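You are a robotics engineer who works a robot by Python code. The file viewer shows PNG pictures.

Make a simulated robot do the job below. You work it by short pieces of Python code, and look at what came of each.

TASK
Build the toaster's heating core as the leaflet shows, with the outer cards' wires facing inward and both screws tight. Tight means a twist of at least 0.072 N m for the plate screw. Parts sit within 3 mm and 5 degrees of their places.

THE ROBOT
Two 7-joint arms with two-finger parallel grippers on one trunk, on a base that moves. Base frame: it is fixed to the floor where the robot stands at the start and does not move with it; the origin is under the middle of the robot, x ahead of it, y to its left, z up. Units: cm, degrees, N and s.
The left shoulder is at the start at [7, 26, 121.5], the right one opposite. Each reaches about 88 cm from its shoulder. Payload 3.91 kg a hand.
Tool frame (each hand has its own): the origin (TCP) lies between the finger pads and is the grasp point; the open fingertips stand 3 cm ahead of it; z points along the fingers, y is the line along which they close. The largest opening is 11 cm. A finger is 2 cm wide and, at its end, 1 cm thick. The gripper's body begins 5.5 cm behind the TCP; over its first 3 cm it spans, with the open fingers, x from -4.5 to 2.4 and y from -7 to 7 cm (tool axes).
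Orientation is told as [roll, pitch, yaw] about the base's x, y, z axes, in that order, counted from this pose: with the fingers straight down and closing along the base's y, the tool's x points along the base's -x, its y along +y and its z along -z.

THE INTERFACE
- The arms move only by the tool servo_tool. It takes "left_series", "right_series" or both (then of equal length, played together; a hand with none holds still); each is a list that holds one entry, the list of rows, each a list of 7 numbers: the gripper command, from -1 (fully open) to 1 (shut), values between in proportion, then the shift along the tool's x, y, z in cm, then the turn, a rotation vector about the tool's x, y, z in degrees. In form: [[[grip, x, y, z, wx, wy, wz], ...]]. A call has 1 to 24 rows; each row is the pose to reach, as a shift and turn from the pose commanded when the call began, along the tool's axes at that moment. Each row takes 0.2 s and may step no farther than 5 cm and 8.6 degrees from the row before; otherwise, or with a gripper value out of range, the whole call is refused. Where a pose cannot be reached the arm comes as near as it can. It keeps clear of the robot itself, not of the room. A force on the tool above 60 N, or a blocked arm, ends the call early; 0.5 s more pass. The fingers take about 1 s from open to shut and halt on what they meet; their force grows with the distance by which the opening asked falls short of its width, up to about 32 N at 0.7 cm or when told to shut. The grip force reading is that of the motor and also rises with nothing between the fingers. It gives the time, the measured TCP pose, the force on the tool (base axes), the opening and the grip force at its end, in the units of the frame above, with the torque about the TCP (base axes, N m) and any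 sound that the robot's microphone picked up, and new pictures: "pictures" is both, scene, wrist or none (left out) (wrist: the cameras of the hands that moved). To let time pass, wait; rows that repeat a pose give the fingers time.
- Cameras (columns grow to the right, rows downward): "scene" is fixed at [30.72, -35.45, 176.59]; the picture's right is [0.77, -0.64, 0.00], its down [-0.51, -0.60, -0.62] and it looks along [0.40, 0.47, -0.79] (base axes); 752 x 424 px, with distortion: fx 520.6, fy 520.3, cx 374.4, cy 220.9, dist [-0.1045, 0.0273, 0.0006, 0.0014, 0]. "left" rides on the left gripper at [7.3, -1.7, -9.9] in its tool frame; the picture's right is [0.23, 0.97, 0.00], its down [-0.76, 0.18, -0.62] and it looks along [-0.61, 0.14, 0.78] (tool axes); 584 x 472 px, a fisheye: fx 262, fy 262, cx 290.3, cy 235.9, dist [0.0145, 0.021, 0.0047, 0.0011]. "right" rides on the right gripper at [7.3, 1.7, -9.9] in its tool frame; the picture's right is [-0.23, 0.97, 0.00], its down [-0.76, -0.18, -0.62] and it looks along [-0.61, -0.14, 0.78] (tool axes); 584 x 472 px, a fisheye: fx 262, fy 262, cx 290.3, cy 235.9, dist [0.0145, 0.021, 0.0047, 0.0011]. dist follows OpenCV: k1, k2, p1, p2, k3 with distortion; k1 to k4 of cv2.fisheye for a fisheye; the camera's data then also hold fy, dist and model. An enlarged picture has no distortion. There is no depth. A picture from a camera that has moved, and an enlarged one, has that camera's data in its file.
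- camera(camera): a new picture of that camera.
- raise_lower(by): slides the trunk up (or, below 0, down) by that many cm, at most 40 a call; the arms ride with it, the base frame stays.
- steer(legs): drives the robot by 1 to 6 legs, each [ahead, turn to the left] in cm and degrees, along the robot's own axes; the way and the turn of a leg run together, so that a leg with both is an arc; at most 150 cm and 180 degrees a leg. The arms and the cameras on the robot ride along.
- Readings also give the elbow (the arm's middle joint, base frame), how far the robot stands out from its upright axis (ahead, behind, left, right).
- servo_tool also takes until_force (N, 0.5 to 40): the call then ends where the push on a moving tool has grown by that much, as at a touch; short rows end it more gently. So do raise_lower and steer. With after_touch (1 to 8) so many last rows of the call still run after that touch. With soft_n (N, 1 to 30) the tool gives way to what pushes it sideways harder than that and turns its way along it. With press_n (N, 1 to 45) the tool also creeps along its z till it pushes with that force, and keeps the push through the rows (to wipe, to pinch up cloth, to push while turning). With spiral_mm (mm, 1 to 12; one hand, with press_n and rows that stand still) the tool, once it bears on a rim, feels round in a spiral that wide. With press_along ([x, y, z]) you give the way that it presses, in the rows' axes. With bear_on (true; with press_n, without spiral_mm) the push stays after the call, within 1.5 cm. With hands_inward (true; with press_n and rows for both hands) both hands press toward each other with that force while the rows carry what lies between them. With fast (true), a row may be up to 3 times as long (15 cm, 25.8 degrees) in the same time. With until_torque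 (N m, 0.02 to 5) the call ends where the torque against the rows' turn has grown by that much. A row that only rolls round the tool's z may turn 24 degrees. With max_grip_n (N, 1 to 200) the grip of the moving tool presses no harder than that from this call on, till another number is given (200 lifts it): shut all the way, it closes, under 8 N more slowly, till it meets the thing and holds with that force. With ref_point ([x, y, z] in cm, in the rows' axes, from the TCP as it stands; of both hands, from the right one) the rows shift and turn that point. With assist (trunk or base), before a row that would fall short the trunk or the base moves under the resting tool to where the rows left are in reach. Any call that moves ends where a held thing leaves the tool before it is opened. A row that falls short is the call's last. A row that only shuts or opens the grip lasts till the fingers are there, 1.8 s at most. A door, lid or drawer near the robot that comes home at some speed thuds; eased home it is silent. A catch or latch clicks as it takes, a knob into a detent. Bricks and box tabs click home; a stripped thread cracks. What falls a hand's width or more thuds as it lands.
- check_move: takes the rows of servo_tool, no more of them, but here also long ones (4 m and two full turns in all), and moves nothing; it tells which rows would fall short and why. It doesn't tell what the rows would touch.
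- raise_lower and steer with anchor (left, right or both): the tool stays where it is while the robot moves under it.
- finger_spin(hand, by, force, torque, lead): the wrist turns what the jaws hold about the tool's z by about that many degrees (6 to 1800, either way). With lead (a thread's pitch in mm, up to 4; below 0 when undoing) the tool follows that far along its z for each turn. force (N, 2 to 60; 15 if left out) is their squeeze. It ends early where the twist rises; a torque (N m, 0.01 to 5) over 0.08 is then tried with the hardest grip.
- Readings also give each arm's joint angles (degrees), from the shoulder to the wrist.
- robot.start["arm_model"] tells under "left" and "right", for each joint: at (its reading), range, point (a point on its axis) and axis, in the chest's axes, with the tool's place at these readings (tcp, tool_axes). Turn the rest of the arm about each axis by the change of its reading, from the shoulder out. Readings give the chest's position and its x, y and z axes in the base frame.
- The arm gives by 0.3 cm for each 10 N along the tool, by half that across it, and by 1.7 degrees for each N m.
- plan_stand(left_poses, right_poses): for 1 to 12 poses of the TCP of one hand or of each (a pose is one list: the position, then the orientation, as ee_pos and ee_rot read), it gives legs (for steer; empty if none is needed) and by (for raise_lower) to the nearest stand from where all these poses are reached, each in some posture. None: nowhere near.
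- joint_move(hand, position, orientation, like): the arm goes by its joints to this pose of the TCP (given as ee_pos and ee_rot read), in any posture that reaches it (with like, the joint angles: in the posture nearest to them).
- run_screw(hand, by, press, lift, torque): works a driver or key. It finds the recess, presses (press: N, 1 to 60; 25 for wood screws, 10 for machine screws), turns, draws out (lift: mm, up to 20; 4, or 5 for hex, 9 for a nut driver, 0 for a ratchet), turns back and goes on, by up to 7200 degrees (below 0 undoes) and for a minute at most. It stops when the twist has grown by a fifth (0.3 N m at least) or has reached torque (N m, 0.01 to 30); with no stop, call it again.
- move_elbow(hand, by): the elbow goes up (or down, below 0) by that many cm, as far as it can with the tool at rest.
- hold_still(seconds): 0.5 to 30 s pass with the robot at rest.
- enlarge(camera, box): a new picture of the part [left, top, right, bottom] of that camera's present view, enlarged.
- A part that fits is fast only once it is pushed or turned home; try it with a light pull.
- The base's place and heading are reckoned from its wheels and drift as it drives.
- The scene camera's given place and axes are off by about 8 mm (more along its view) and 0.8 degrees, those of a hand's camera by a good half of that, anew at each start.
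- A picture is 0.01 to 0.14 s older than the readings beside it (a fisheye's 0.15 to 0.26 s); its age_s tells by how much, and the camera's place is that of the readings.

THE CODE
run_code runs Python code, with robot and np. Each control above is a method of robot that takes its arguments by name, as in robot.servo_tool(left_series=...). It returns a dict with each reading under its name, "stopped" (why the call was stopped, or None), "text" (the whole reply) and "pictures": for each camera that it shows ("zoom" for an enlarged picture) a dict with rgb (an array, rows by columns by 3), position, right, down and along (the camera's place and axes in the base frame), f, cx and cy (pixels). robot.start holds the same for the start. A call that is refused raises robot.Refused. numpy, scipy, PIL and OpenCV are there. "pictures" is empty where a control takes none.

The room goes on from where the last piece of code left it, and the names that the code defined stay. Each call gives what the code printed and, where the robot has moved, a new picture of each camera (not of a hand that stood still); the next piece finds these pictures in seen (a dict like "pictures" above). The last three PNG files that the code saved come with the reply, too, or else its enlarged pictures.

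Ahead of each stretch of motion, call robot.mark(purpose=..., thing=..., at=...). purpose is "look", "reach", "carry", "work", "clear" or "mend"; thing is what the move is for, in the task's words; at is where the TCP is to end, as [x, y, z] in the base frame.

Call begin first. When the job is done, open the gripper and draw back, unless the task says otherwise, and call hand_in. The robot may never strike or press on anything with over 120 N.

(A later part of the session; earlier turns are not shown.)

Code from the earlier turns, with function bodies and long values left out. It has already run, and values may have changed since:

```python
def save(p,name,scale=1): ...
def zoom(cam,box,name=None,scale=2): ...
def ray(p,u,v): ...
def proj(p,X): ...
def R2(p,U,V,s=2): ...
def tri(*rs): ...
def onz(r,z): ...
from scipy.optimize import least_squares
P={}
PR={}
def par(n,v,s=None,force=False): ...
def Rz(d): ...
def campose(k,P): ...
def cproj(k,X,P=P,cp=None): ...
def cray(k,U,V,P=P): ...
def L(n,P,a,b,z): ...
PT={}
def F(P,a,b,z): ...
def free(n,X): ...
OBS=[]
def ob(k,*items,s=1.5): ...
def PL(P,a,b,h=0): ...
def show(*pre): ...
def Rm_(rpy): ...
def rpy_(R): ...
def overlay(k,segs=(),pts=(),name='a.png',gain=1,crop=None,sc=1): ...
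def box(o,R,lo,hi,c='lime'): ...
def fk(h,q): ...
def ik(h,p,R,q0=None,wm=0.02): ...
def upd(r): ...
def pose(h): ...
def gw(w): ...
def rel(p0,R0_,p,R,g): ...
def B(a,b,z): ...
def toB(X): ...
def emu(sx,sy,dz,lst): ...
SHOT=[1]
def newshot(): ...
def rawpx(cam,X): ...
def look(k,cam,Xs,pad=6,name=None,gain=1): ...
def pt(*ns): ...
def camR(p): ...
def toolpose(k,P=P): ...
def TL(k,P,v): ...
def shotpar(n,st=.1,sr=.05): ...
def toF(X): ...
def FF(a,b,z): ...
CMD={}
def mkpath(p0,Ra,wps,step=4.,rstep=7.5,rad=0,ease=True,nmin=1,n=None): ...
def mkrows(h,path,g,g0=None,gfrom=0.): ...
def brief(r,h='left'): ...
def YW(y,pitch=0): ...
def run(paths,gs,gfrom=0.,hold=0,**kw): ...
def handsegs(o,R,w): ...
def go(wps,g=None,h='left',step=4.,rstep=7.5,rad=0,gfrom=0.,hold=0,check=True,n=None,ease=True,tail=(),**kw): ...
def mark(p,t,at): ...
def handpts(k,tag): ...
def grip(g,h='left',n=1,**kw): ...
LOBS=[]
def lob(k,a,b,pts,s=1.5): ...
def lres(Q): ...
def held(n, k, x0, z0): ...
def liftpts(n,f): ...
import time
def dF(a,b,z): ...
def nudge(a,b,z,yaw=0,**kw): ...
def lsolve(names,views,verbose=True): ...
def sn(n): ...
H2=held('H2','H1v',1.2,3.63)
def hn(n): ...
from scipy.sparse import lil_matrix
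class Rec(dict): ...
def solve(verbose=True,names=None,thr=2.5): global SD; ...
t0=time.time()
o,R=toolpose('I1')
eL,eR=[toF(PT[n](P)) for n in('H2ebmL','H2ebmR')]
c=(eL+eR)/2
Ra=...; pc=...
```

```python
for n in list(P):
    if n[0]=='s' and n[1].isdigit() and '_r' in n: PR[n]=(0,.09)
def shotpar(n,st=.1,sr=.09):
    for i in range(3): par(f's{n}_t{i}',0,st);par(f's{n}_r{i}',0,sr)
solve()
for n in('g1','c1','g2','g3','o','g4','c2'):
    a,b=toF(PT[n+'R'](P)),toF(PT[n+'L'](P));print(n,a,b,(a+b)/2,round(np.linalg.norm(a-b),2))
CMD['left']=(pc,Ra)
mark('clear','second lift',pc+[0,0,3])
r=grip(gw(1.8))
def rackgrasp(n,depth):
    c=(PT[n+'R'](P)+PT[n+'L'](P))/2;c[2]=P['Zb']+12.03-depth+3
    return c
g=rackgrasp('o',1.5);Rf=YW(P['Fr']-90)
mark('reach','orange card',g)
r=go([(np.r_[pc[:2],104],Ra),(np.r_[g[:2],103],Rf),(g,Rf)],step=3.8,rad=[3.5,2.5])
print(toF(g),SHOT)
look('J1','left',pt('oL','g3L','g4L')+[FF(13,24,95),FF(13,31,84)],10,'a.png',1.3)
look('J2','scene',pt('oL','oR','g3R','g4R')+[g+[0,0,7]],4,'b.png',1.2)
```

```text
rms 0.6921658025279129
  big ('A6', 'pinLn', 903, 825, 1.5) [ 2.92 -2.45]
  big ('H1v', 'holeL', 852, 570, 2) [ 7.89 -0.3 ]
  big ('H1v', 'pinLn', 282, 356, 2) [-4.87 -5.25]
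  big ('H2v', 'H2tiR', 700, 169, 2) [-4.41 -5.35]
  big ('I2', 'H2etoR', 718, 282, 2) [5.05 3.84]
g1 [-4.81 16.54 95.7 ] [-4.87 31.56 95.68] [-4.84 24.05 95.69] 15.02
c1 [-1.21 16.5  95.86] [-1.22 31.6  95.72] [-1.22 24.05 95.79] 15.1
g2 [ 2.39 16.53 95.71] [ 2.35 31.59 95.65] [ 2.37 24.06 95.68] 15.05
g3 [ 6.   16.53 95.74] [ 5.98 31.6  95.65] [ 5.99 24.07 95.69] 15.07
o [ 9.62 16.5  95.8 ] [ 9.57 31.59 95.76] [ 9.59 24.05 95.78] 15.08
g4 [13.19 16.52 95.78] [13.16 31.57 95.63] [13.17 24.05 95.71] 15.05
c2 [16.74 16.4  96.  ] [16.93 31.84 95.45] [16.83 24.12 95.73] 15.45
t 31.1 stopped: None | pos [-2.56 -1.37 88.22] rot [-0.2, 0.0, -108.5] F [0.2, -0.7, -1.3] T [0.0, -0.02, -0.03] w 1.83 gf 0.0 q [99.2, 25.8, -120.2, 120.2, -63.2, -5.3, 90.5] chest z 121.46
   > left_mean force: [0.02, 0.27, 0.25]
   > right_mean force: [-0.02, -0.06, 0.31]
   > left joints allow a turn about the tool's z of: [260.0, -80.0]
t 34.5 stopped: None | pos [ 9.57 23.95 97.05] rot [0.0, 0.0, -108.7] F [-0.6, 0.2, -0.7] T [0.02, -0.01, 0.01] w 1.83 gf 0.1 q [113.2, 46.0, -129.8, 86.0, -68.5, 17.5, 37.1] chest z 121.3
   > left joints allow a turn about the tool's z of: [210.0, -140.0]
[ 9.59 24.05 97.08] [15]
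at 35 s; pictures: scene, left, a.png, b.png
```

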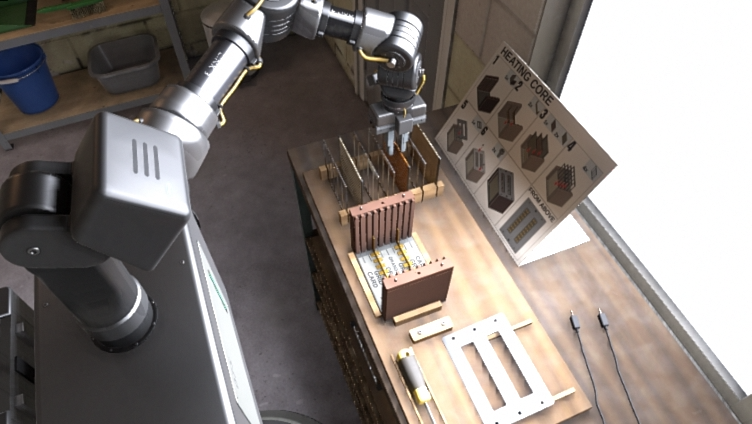

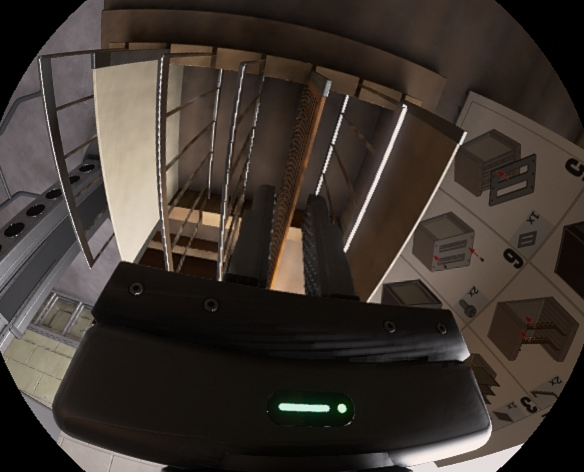

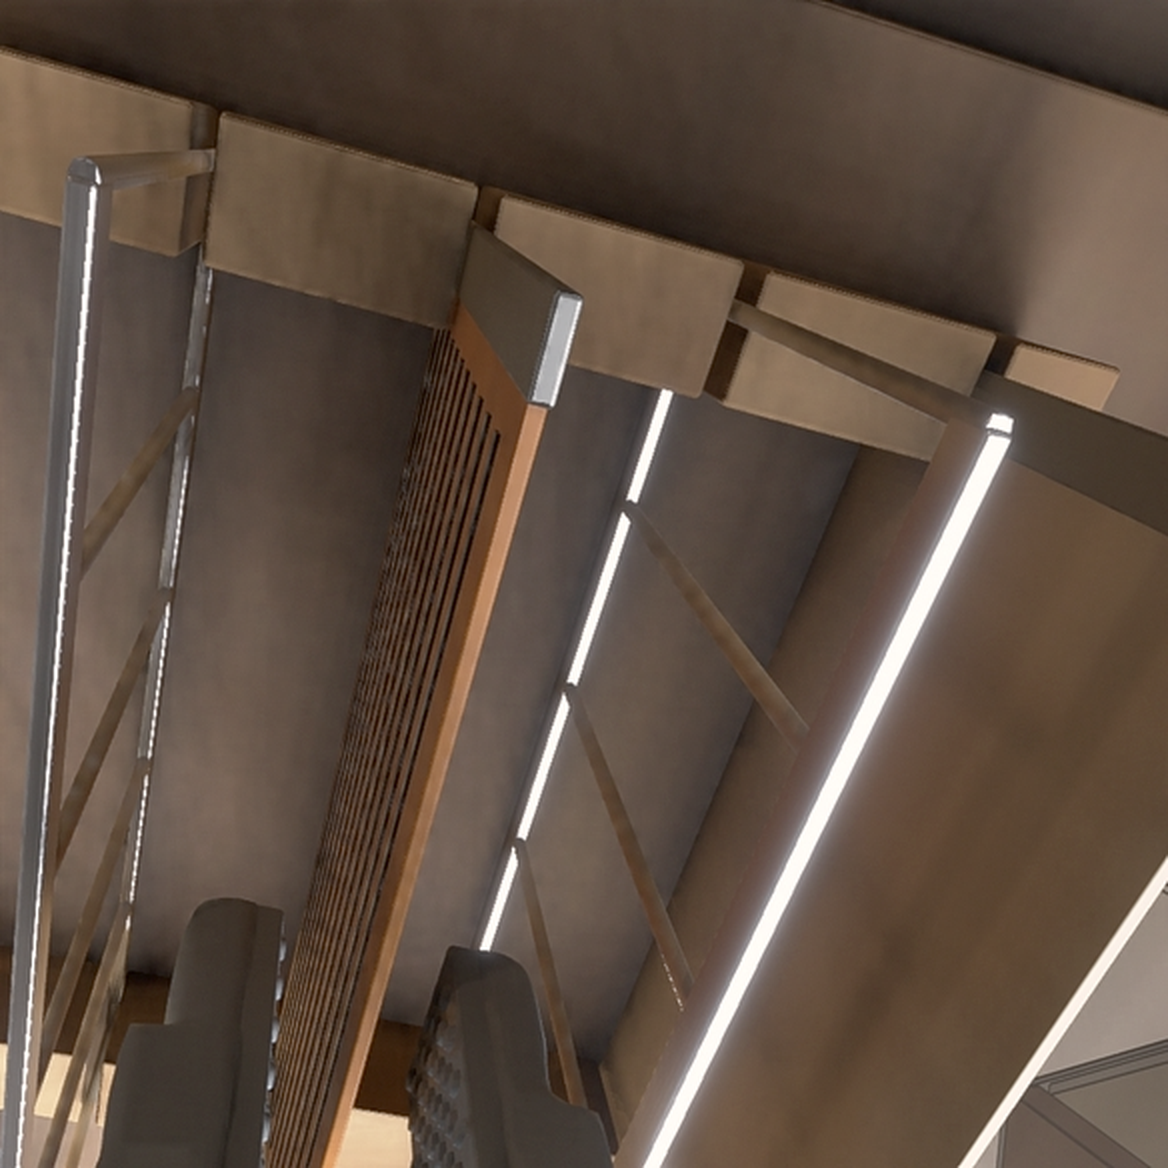

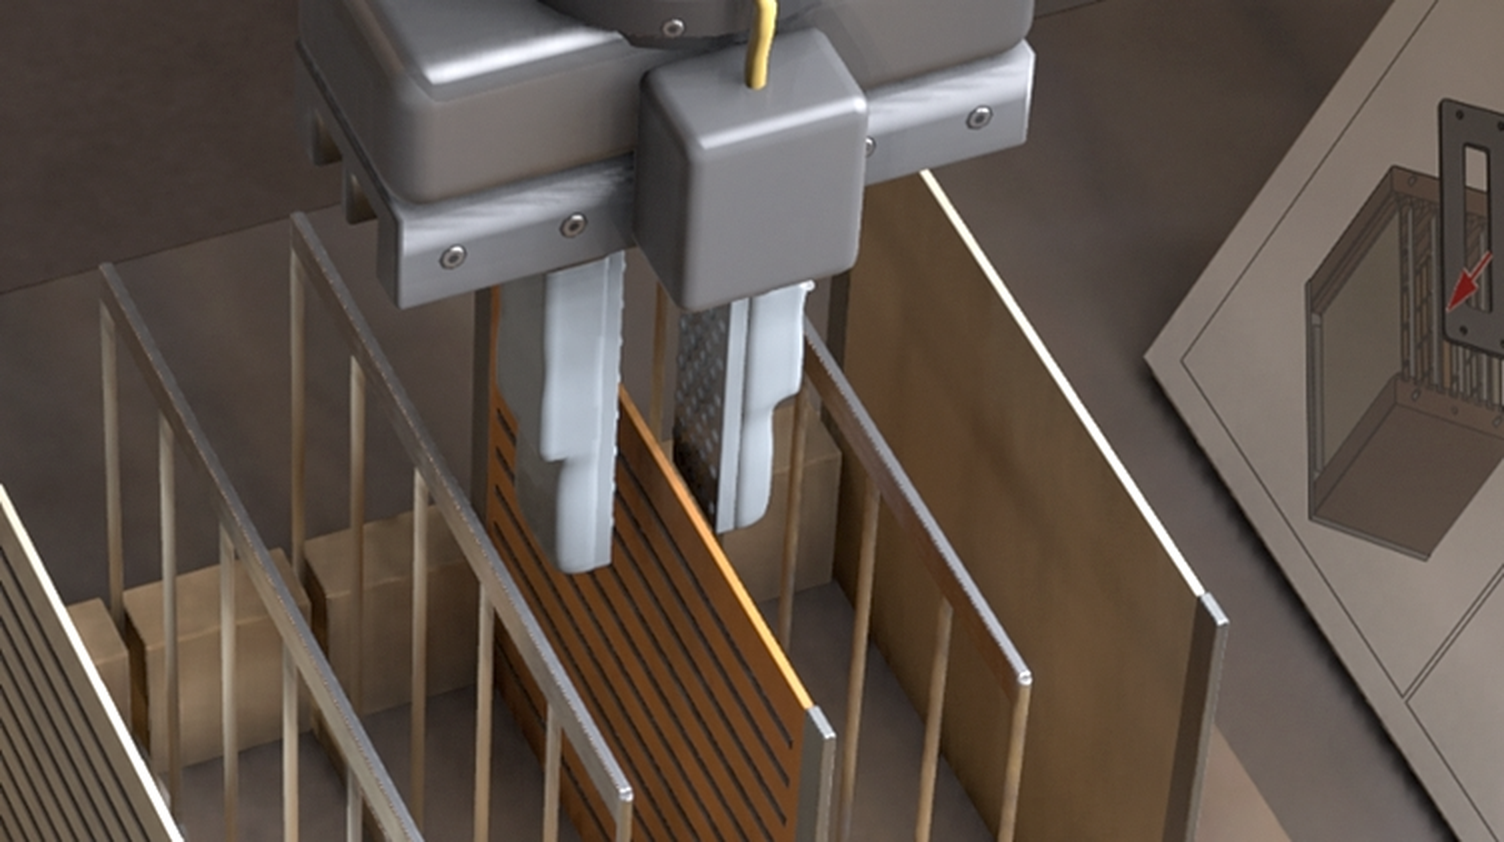

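```python
shotpar(15)
ob('J1',('oL',570,294),('g3L',84,163),('g4L',1001,417),s=3)
handpts('J1','hJ')
ob('J2',('hJa',453,257),('hJb',573,224),('hJd',979,117),('oR',828,738),('g3R',626,797),('g4R',1024,681),('c2R',1221,625),('g2L',106,266),('g3L',299,215),s=2)
solve()
o,R=toolpose('J1');print(toF(o),rpy_(R),'cmd',toF(CMD['left'][0]))
eL,eR=[R.T@(PT[n](P)-o) for n in('oL','oR')];c=(eL+eR)/2;print(eL,eR,c)
def carry_flat(slot,cx,ztop,name,hgap=.55,da=0.,db=0.):
    p0,Ra=CMD['left'];Rf=YW(P['Fr']-90)
    zb=ztop+12.1   # bottom edge along tool z
    zt=P['Zt']+hgap+zb
    tgt=FF(slot+da,-cx+db,zt)
    mark('carry',name,FF(slot,-cx,P['Zf']+zb))
    r=go([(p0+[0,0,3.5],Ra)],step=2.0,until_force=8)
    if r['stopped']: return r
    r=go([(np.r_[p0[:2],zt+2.0],Ra),(tgt+[0,0,1.7],Rf),(tgt,Rf)],step=3.6,rad=[3,1.6])
    print(toF(tgt),SHOT);return r
if abs(c[1])<.2:
    r=grip(1.)
```

```text
rms 0.6965814601989233
  big ('A6', 'pinLn', 903, 825, 1.5) [ 2.91 -2.45]
  big ('H1v', 'holeL', 852, 570, 2) [ 7.81 -0.33]
  big ('H1v', 'pinLn', 282, 356, 2) [-5.02 -5.26]
  big ('H2v', 'H2tiR', 700, 169, 2) [-4.4  -5.35]
  big ('I2', 'H2etoR', 718, 282, 2) [5.02 3.83]
[ 9.6  24.2  96.94] [   0.11   -0.07 -108.79] cmd [ 9.61 24.05 97.08]
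[ 7.45 -0.    1.24] [-7.7   0.    1.21] [-0.12 -0.    1.22]
t 35.3 stopped: None | pos [ 9.62 23.93 97.02] rot [0.0, 0.0, -108.6] F [-0.3, 0.1, 0.4] T [-0.01, -0.01, -0.01] w 0.15 gf 31.8 q [113.1, 45.9, -129.7, 85.9, -68.5, 17.5, 37.3] chest z 121.3
   > left_mean force: [0.05, -0.11, 0.26]
   > right_mean force: [-0.06, 0.04, 0.17]
   > left joints allow a turn about the tool's z of: [210.0, -140.0]
at 35 s; pictures: scene, left
```

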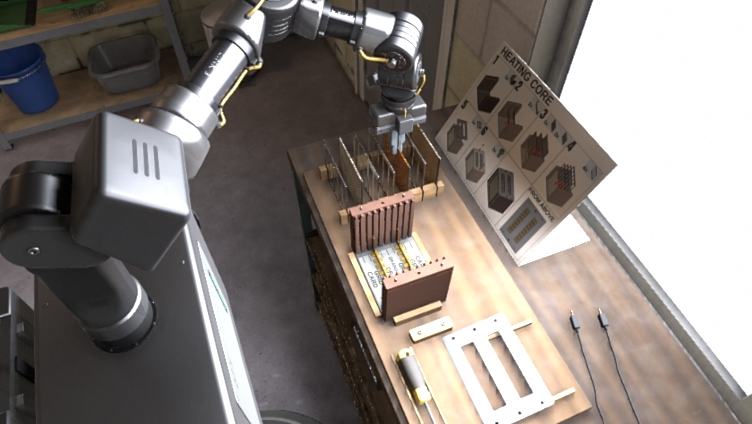

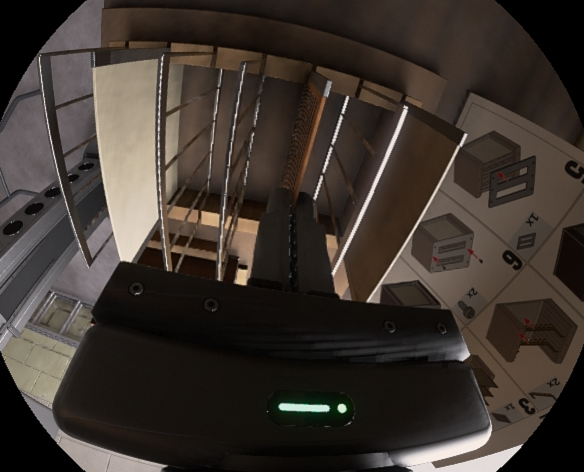

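```python
def carry_flat(slot,cx,ztop,name,hgap=.6,da=0.,db=0.):
    p0,Ra=CMD['left'];Rf=YW(P['Fr']-90)
    zb=ztop+12.1
    zt=P['Zt']+hgap+zb
    tgt=FF(slot+da,-cx+db,zt)
    mark('carry',name,FF(slot,-cx,P['Zf']+zb))
    r=go([(np.r_[p0[:2],zt+2.0],Ra),(tgt+[0,0,1.8],Rf),(tgt,Rf)],step=3.3,rad=[3,1.6])
    print(toF(tgt),SHOT);return r
def slotlook(k,slot):
    look(k+'a','left',[FF(slot-3.5,9.6,P['Zt']),FF(slot+3.5,9.6,P['Zt']),FF(slot,5.5,P['Zt']),FF(slot,7.5,P['Zt']+12.7)],8,'a.png',1.3)
    look(k+'b','scene',[FF(slot-3,-9.5,P['Zt']),FF(slot+3,-9.5,P['Zt']),FF(slot,-7.5,P['Zt']+12.9),FF(slot,8,P['Zt'])],4,'b.png',1.1)
r=carry_flat(0,c[0],c[2],'orange card')
slotlook('K',0)
```

```text
t 38.6 stopped: None | pos [  0.17   0.09 110.92] rot [0.0, 0.0, -108.5] F [0.1, 0.5, -1.3] T [0.01, 0.0, -0.02] w 0.15 gf 32.1 q [129.1, 29.0, -114.4, 118.2, -70.4, 27.9, 86.4] chest z 121.51
   > left joints allow a turn about the tool's z of: [260.0, -80.0]
[ -0.     0.12 111.02] [17]
at 39 s; pictures: scene, left, a.png, b.png
```

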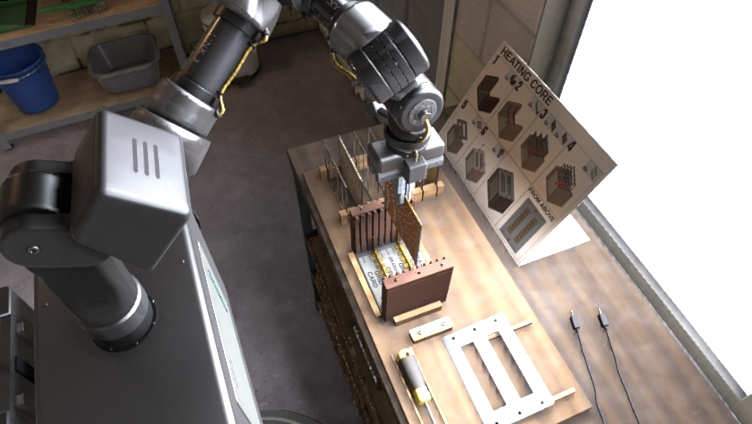

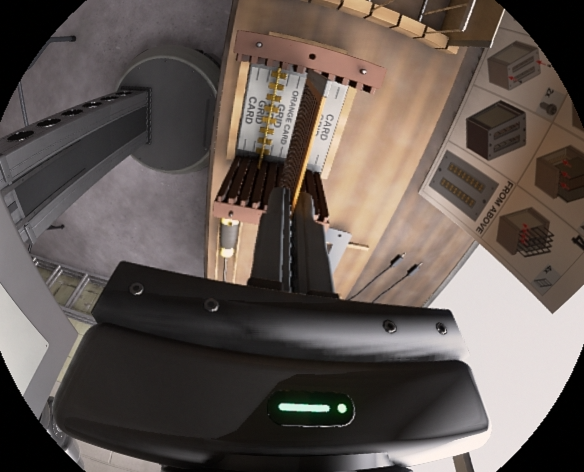

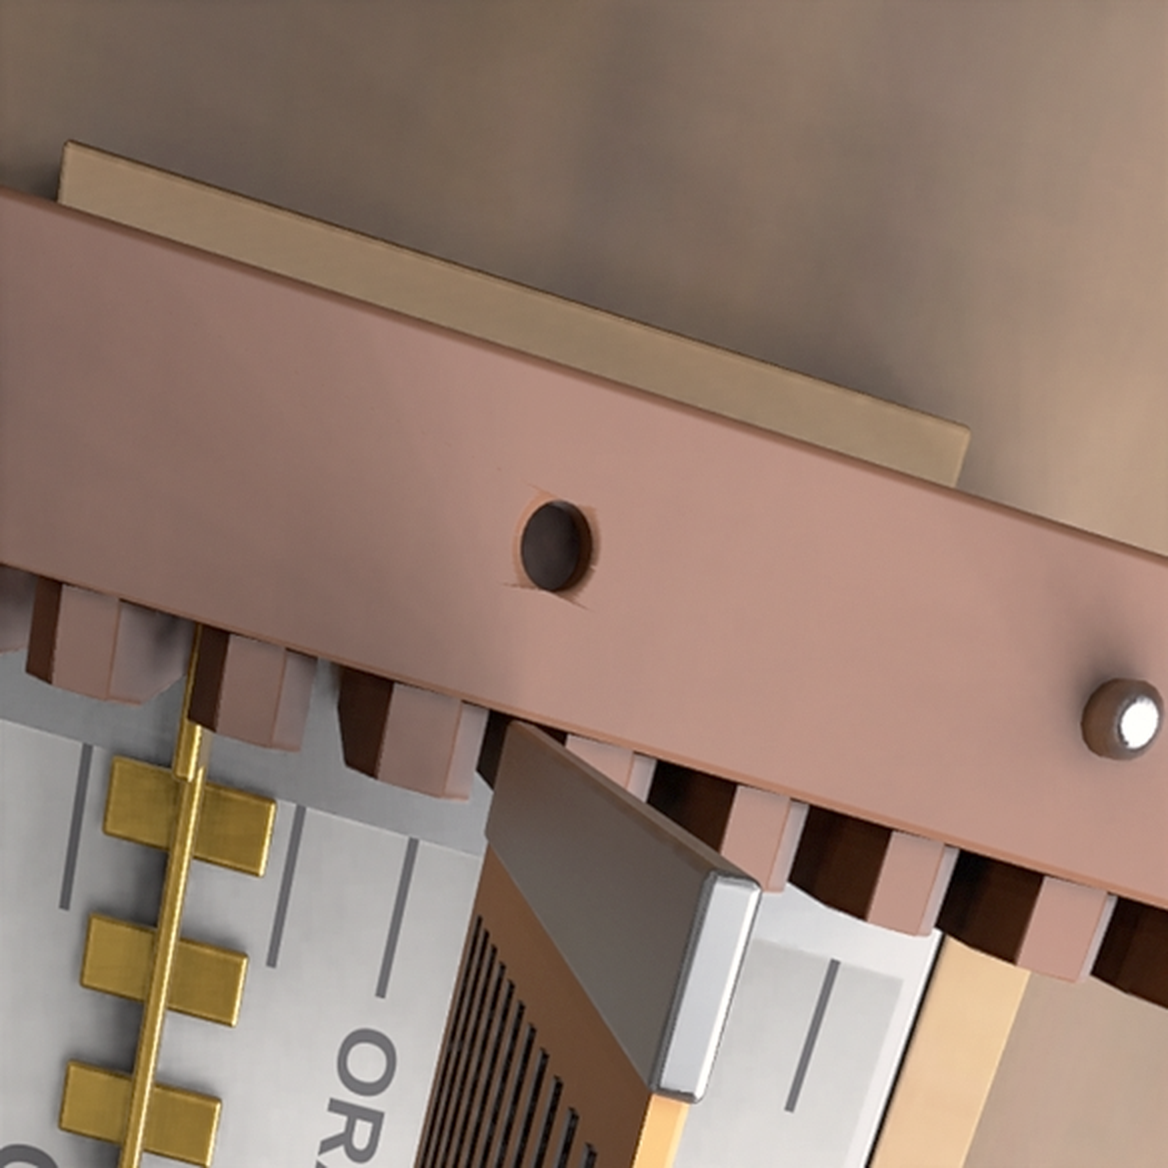

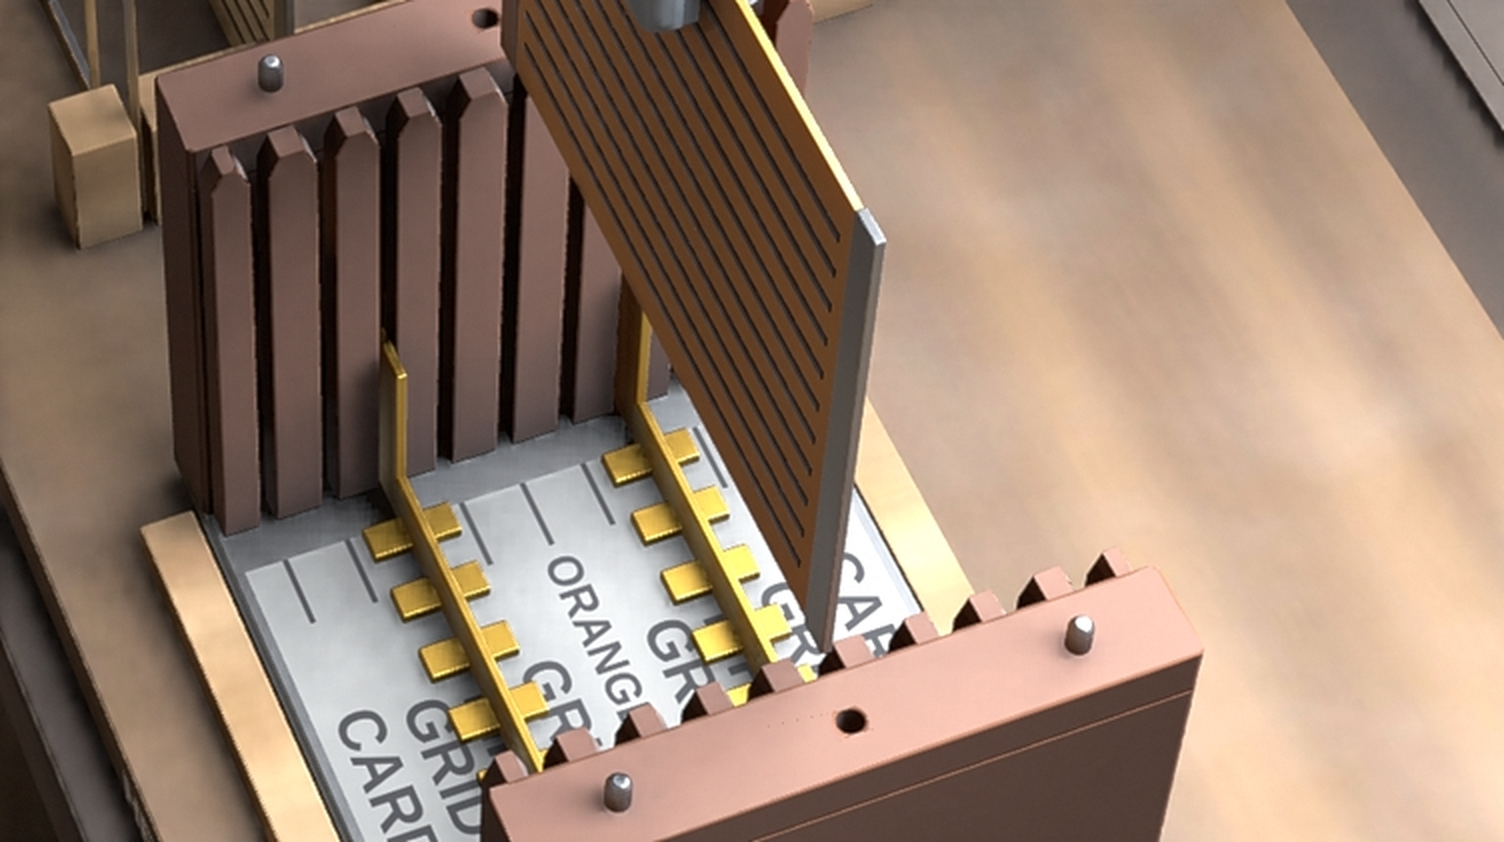

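```python
shotpar(17)
par('CL',7.56,.03);par('CH',12.1,.1)
def cardpts(n,f,t=.12):
    for s,sn_ in((1,'L'),(-1,'R')):
        PT[n+'t'+sn_]=lambda P,s=s:f(P,0,s*P['CL'],P['CH'])
        PT[n+'bn'+sn_]=lambda P,s=s:f(P,-t,s*P['CL'],0)
        PT[n+'bm'+sn_]=lambda P,s=s:f(P,0,s*P['CL'],0)
def report(n,k):
    o,R=toolpose(k);print('tool',toF(o),rpy_(R),'cmd',toF(CMD['left'][0]))
    e={m:toF(PT[n+m](P)) for m in('bmL','bmR','tL','tR')};print(e)
    cb=(e['bmL']+e['bmR'])/2;ct=(e['tL']+e['tR'])/2;d=e['bmL']-e['bmR'];u=ct-cb
    print('bottom',cb,'top',ct,'yaw',-np.degrees(d[0]/d[1]).round(2),'lean a,b deg',np.degrees(u[:2]/u[2]))
    return cb,ct,-np.degrees(d[0]/d[1])
K=held('K','Ka',-.12,13.32);cardpts('K',K)
ob('Ka',('holeL',557,546),('pinLf',1137,719),('tickL-3',65,909),('tickL-1',272,966),('tickL0',380,997),('tickL4',790,1111),('KtL',736,876),('KbnL',512,720),s=2)
lob('Ka','ciLn','ciLf',[(0,566),(120,599),(287,649),(463,701),(640,752),(790,798),(946,843),(1106,892)],s=3)
ob('Kb',('holeR',851,720),('KbmR',826,651),('KtR',879,246),s=2)
solve();show('K','CL','CH','Bi','LL');cb,ct,yw=report('K','Ka')
```

```text
rms 0.6896651202566096
  big ('A6', 'pinLn', 903, 825, 1.5) [ 2.86 -2.46]
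  big ('H1v', 'holeL', 852, 570, 2) [ 7.77 -0.6 ]
  big ('H1v', 'pinLn', 282, 356, 2) [-4.97 -5.35]
  big ('H2v', 'H2tiR', 700, 169, 2) [-4.4 -5.4]
  big ('I2', 'H2etoR', 718, 282, 2) [5.02 3.8 ]
Bi=7.67±0.01; LL=7.57±0.01; CL=7.55±0.02; CH=12.13±0.06; Kx=-0.09±0.03; Ky=0.00±0.02; Kz=13.27±0.08; Krx=-0.02±0.09; Kry=0.06±0.07; Krz=0.01±0.12
tool [  0.07   0.15 110.81] [  -0.04    0.11 -108.53] cmd [ -0.01   0.12 111.02]
{'bmL': array([ 0.05,  7.64, 97.56]), 'bmR': array([ 0.08, -7.45, 97.52]), 'tL': array([  0.05,   7.61, 109.69]), 'tR': array([  0.09,  -7.49, 109.64])}
bottom [ 0.07  0.1  97.54] top [  0.07   0.06 109.67] yaw 0.13 lean a,b deg [ 0.02 -0.17]
at 39 s; pictures: none, as the robot has not moved
```

```python
def insert(cb,slot,yw=0.,force=4.,gain=.85,lean=(0,0)):
    p0,Ra=CMD['left'];da=(slot-cb[0])*gain;db=-cb[1]*gain;Rn=Rz(-yw)@Ra
    gap=cb[2]-P['Zt'];D=cb[2]-P['Zf']+.3
    zs=[-min(.15,gap*.3),-gap*.8,-gap-.4]+list(np.linspace(-gap-1.2,-D+.7,12))+[-D+.35,-D]
    rows=[rel(p0,Ra,p0+dF(da,db,z),Rn,1.) for z in zs]
    t=robot.check_move(left_series=[rows])['text'];assert 'every row' in t,t
    r=upd(robot.servo_tool(left_series=[rows],until_force=force));newshot();brief(r)
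    pc=p0+dF(da,db,-D)
    if r['stopped']: pc[2]=r['left_ee_pos'][2]
    CMD['left']=(pc,Rn);print('expected z',p0[2]-D+.3)
    return r
r=insert(cb,0,yw*.7)
```

```text
t 45.0 stopped: stopped in row 17 (left hand): the force on the tool changed by as much as was asked; the commanded pose now lies on the row's line, as far along as the tool got | pos [ 0.1  -0.07 97.97] rot [0.0, 0.0, -108.6] F [0.0, 1.0, -0.3] T [-0.02, 0.0, -0.07] w 0.15 gf 32.3 q [114.0, 27.8, -120.0, 120.3, -63.8, 9.5, 88.7] chest z 121.55
   > left joints allow a turn about the tool's z of: [260.0, -80.0]
   > stopped in row 17 (left hand): the force on the tool changed by as much as was asked; the commanded pose now lies on the row's line, as far along as the tool got
expected z 98.02738900063375
at 45 s; pictures: scene, left
```

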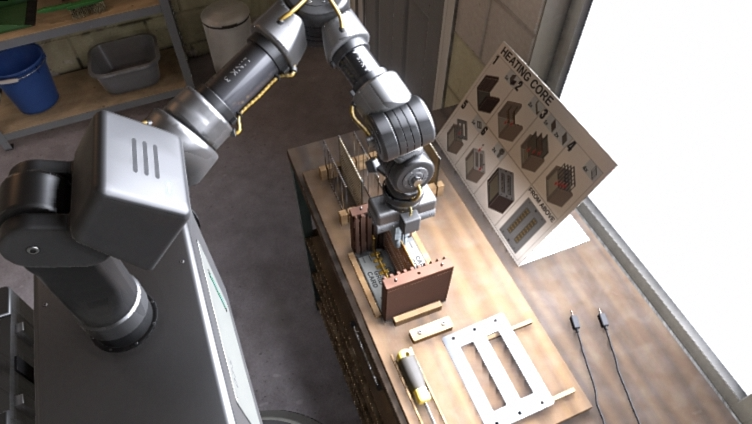

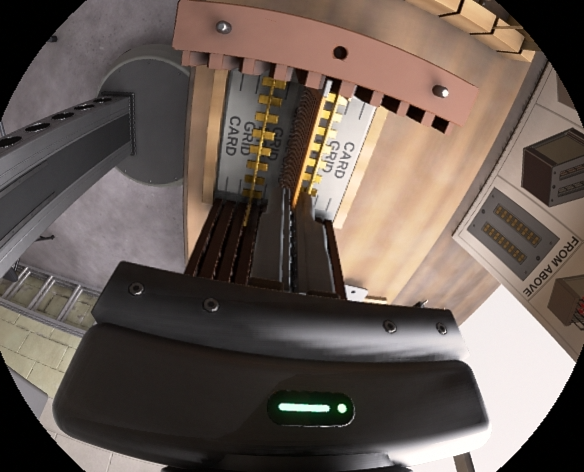

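```python
def next_part(n,name,prev,depth,wopen=1.8,wrel=None,zc=102.8):
    pc,Ra=CMD['left']
    mark('clear',prev,pc+[0,0,3])
    r=grip(gw(wrel or wopen))
    g=rackgrasp(n,depth);g=g+dF(0,24.05-toF(g)[1],0);Rf=YW(P['Fr']-90)
    mark('reach',name,g)
    r=go([(np.r_[pc[:2],zc+.6],Ra),(np.r_[g[:2],zc],Rf),(g,Rf)],g=gw(wopen),gfrom=.3,step=3.6,rad=[2.2,2.5])
    time.sleep(.4);print(toF(g),SHOT);return g
def racklook(k,n,g):
    a=toF(g)[0]
    look(k+'a','left',[FF(a-3.8,32,95.7),FF(a+3.8,32,95.7),FF(a,24,95),FF(a,31,84)],10,'a.png',1.3)
    look(k+'b','scene',[FF(a-3.6,16.5,95.7),FF(a+3.6,16.5,95.7),FF(a,31.6,95.7),g+[0,0,7]],4,'b.png',1.2)
g=next_part('c1','far tan card','orange card',1.4)
racklook('M','c1',g)
```

```text
t 45.5 stopped: None | pos [ 0.12 -0.1  97.96] rot [0.0, 0.0, -108.6] F [0.0, 0.6, -0.2] T [0.0, 0.0, 0.02] w 1.84 gf 0.0 q [114.0, 27.8, -120.0, 120.2, -63.8, 9.5, 88.6] chest z 121.55
   > left_mean force: [-0.26, 0.68, 0.35]
   > right_mean force: [-0.03, 0.33, 0.22]
   > left joints allow a turn about the tool's z of: [260.0, -80.0]
t 48.1 stopped: None | pos [-1.28 24.13 97.23] rot [-0.1, 0.0, -108.6] F [0.2, -0.2, 0.5] T [-0.04, 0.02, 0.02] w 1.84 gf 0.0 q [121.9, 59.6, -132.4, 112.5, -71.2, 9.2, 48.1] chest z 121.46
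   > left joints allow a turn about the tool's z of: [220.0, -120.0]
[-1.22 24.05 97.16] [20]
at 48 s; pictures: scene, left, a.png, b.png
```

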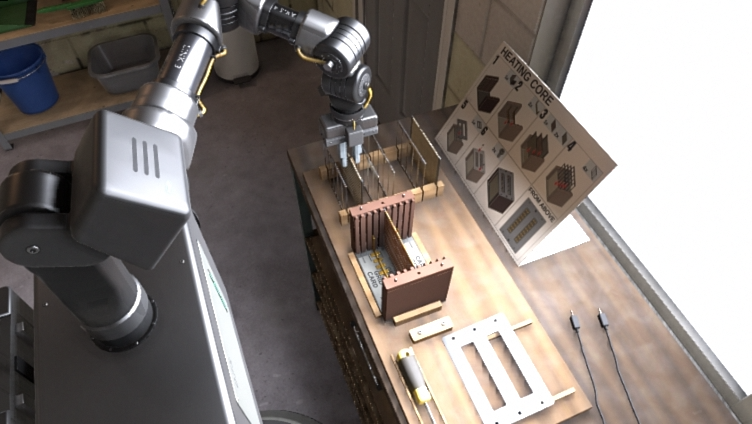

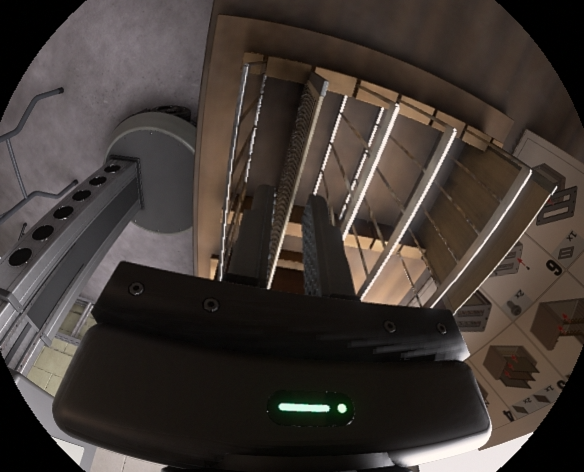

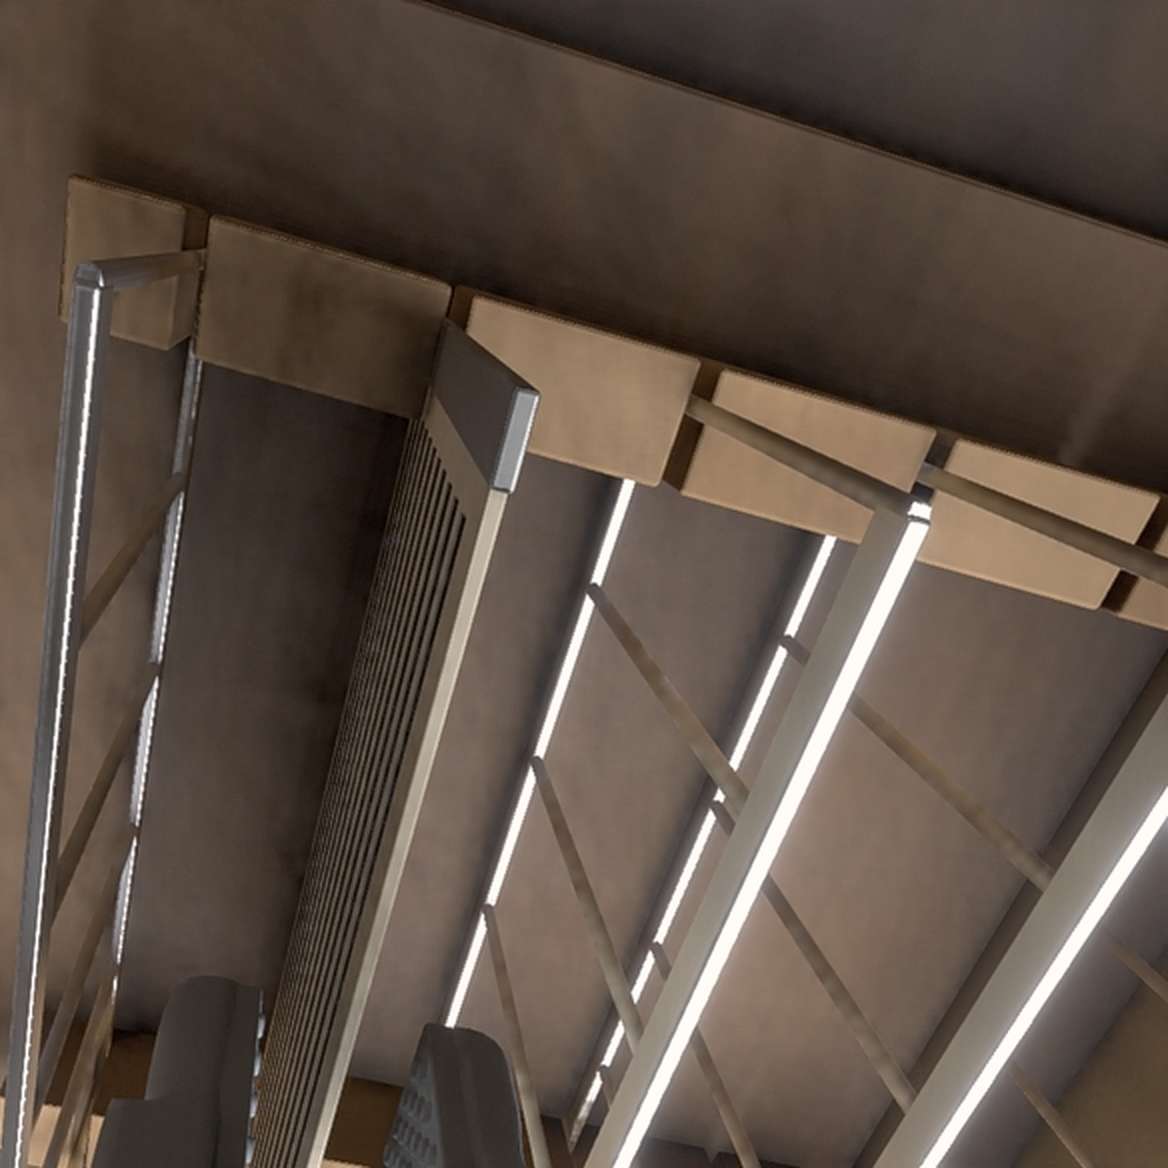

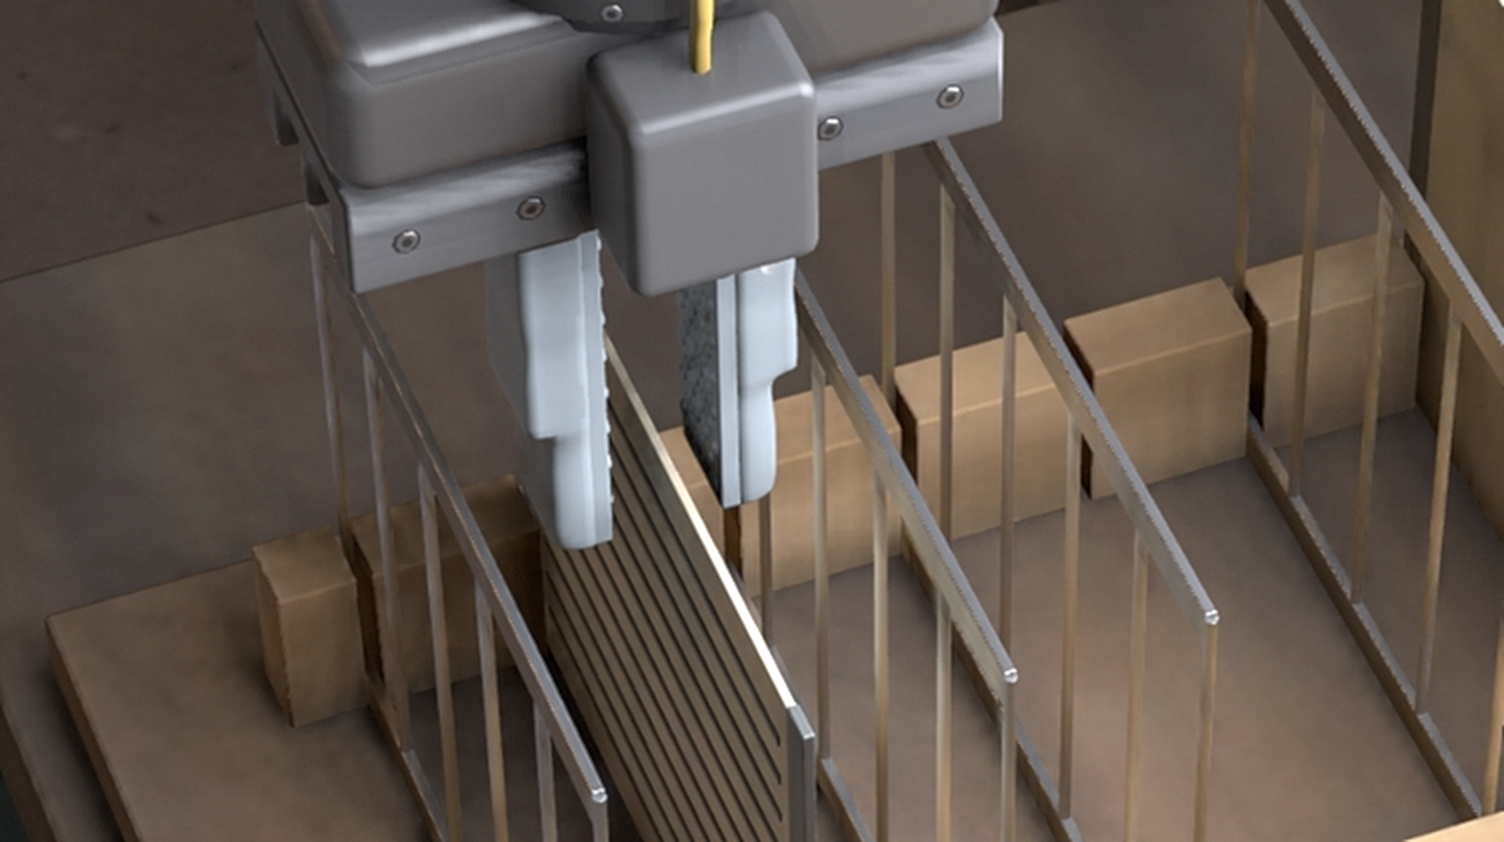

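```python
shotpar(20)
ob('Ma',('c1L',528,389),('g1L',90,267),('g2L',922,506),s=3)
handpts('Ma','hM')
ob('Mb',('hMa',406,241),('hMb',531,208),('hMd',950,97),('c1R',808,738),('g1R',599,796),('g2R',1011,677),('g3R',1211,619),s=2)
solve(False)
def inhand(k,n):
    o,R=toolpose(k);print(toF(o),rpy_(R),'cmd',toF(CMD['left'][0]))
    eL,eR=[R.T@(PT[n+s](P)-o) for s in 'LR'];c=(eL+eR)/2;print(eL,eR,c);return c
c=inhand('Ma','c1')
if abs(c[1])<.2:
    r=grip(1.)
    if .08<r['left_width']<.3 and np.linalg.norm(r['left_contact_force'])<4:
        r=carry_flat(5.41,c[0],c[2],'far tan card',hgap=.7,da=-.05,db=-.06);time.sleep(.4)
        slotlook('N',5.41)
```

```text
rms 0.7035255692465896
[-1.22 24.22 97.36] [  -0.06    0.11 -108.68] cmd [-1.19 24.06 97.16]
[ 7.39 -0.04  1.67] [-7.71  0.    1.62] [-0.16 -0.02  1.65]
t 48.6 stopped: None | pos [-1.25 24.15 97.22] rot [0.0, 0.0, -108.6] F [-0.6, -1.4, 0.5] T [0.0, -0.03, 0.03] w 0.14 gf 31.8 q [121.9, 59.6, -132.3, 112.5, -71.2, 9.1, 48.1] chest z 121.46
   > left_mean force: [0.18, 0.06, -0.01]
   > right_mean force: [0.02, -0.07, -0.06]
   > left joints allow a turn about the tool's z of: [220.0, -120.0]
t 51.9 stopped: None | pos [  5.53  -0.03 111.54] rot [-0.1, -0.1, -108.6] F [-0.6, -0.4, -0.6] T [-0.03, 0.01, 0.0] w 0.13 gf 31.6 q [129.8, 24.0, -121.2, 105.1, -67.8, 31.4, 76.9] chest z 121.47
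   > left joints allow a turn about the tool's z of: [250.0, -90.0]
[  5.36   0.1  111.53] [22]
at 52 s; pictures: scene, left, a.png, b.png
```

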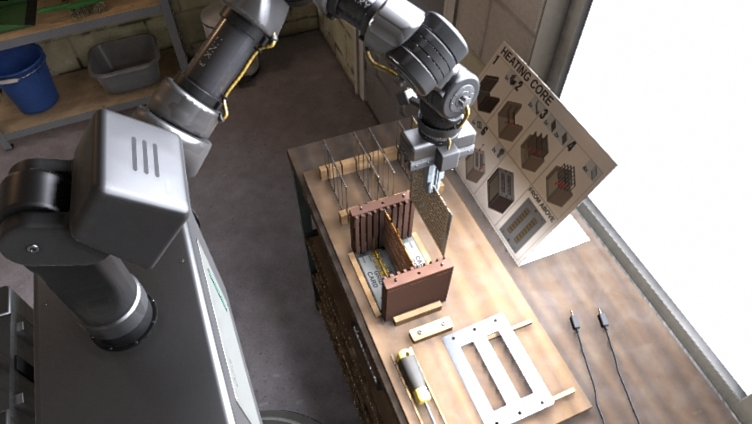

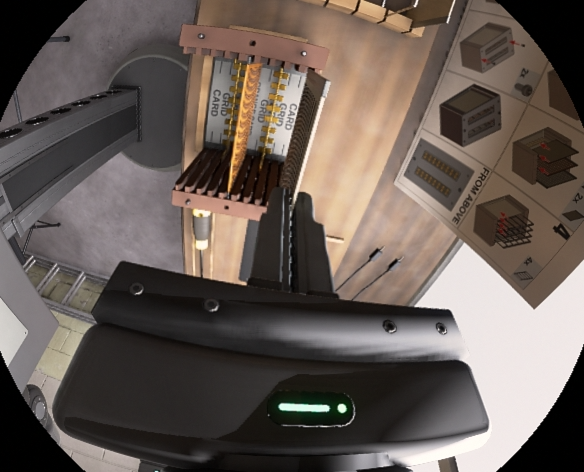

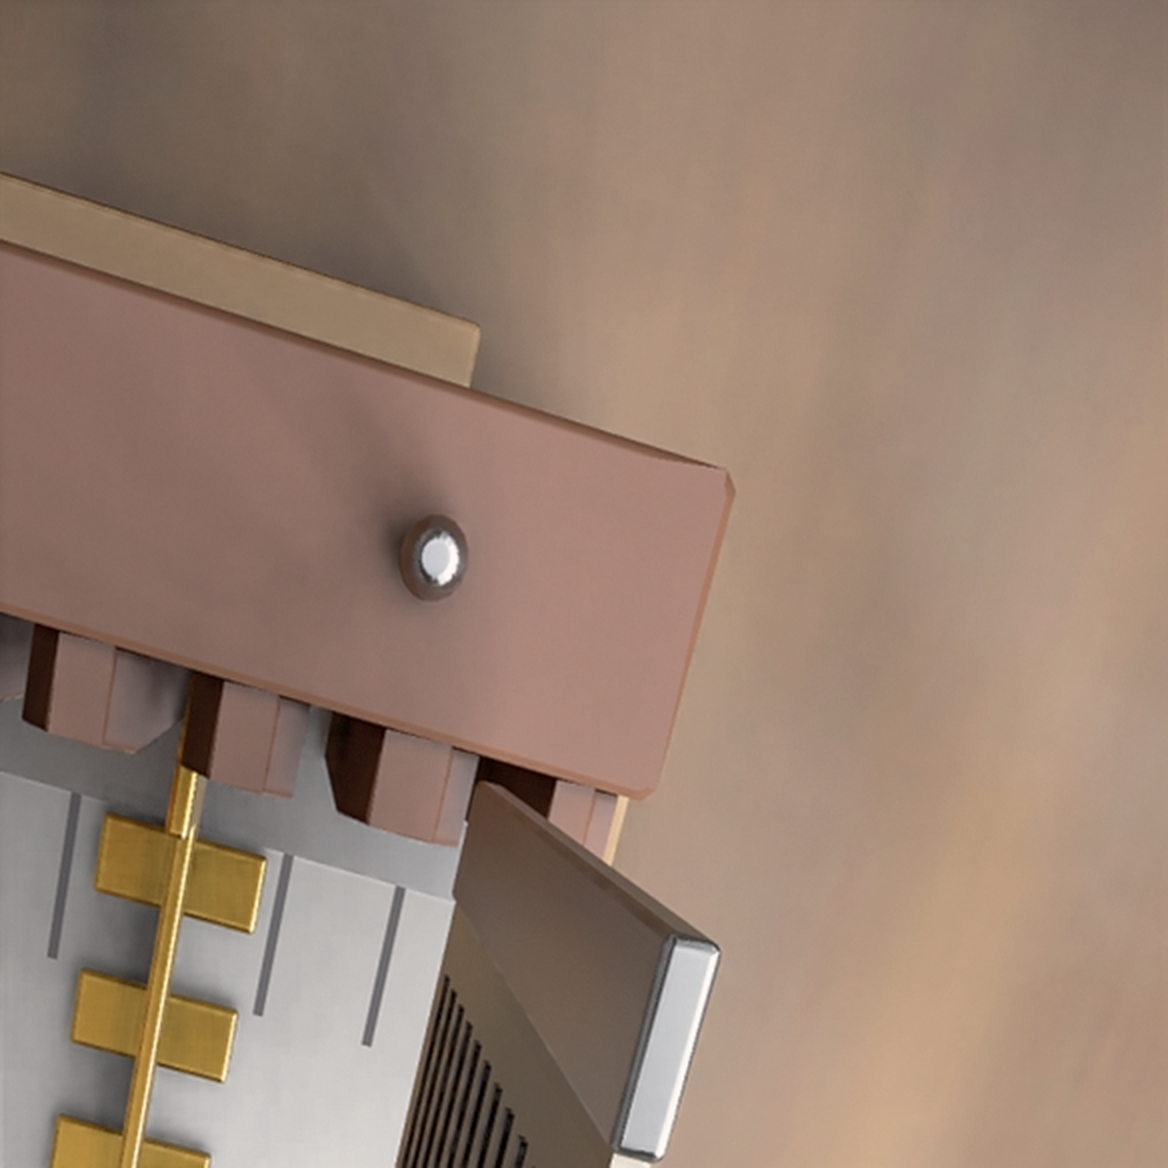

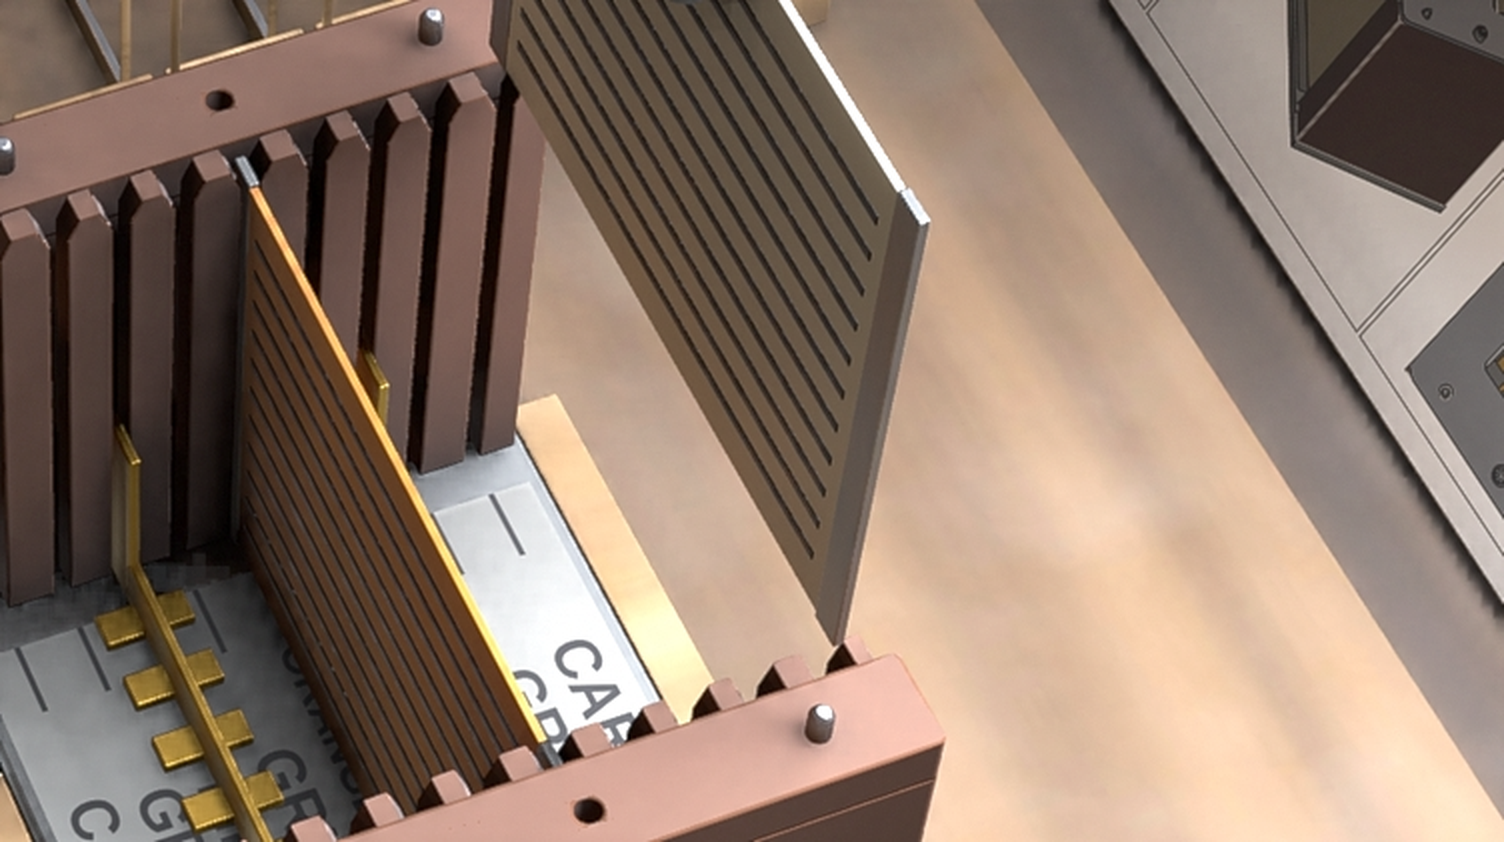

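```python
shotpar(22)
N=held('N','Na',-.16,13.75);cardpts('N',N)
ob('Na',('pinLf',435,559),('tickL1',53,958),('tickL3',259,1016),('tickL4',367,1046),('NtL',697,939),('NbnL',482,781),s=2)
lob('Na','ciLn','ciLf',[(0,611),(116,647),(280,697),(450,747),(600,792)],s=3)
ob('Nb',('holeR',589,810),('holeL',220,100),('NbmR',839,644),('NtR',924,224),s=2)
lsolve(sn(22)+hn('N'),('Na','Nb'));show('N');cb,ct,yw=report('N','Na')
if abs(cb[1])<.12 and abs(cb[0]-5.41)<.2: r=insert(cb,5.41,yw*.7)
```

```text
rms 0.606124430189555
line res [-0.8 -0.3  0.1 -0.1  0. ]
Nx=-0.13±0.01; Ny=0.03±0.02; Nz=13.64±0.07; Nrx=-0.07±0.08; Nry=0.06±0.06; Nrz=-0.14±0.12
tool [  5.38   0.1  111.5 ] [  -0.25    0.02 -108.52] cmd [  5.36   0.1  111.53]
{'bmL': array([ 5.33,  7.54, 97.88]), 'bmR': array([ 5.4 , -7.56, 97.85]), 'tL': array([  5.37,   7.52, 110.01]), 'tR': array([  5.43,  -7.58, 109.98])}
bottom [ 5.36 -0.01 97.87] top [  5.4   -0.03 109.99] yaw 0.26 lean a,b deg [ 0.18 -0.08]
t 58.4 stopped: stopped in row 17 (left hand): the force on the tool changed by as much as was asked; the commanded pose now lies on the row's line, as far along as the tool got | pos [ 5.41  0.07 98.37] rot [0.0, 0.0, -108.6] F [0.7, -0.1, -0.3] T [0.02, -0.09, -0.02] w 0.13 gf 31.6 q [114.9, 24.3, -124.4, 107.8, -61.0, 14.8, 79.8] chest z 121.46
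   > left joints allow a turn about the tool's z of: [250.0, -90.0]
   > stopped in row 17 (left hand): the force on the tool changed by as much as was asked; the commanded pose now lies on the row's line, as far along as the tool got
expected z 98.20267214316306
at 58 s; pictures: scene, left
```

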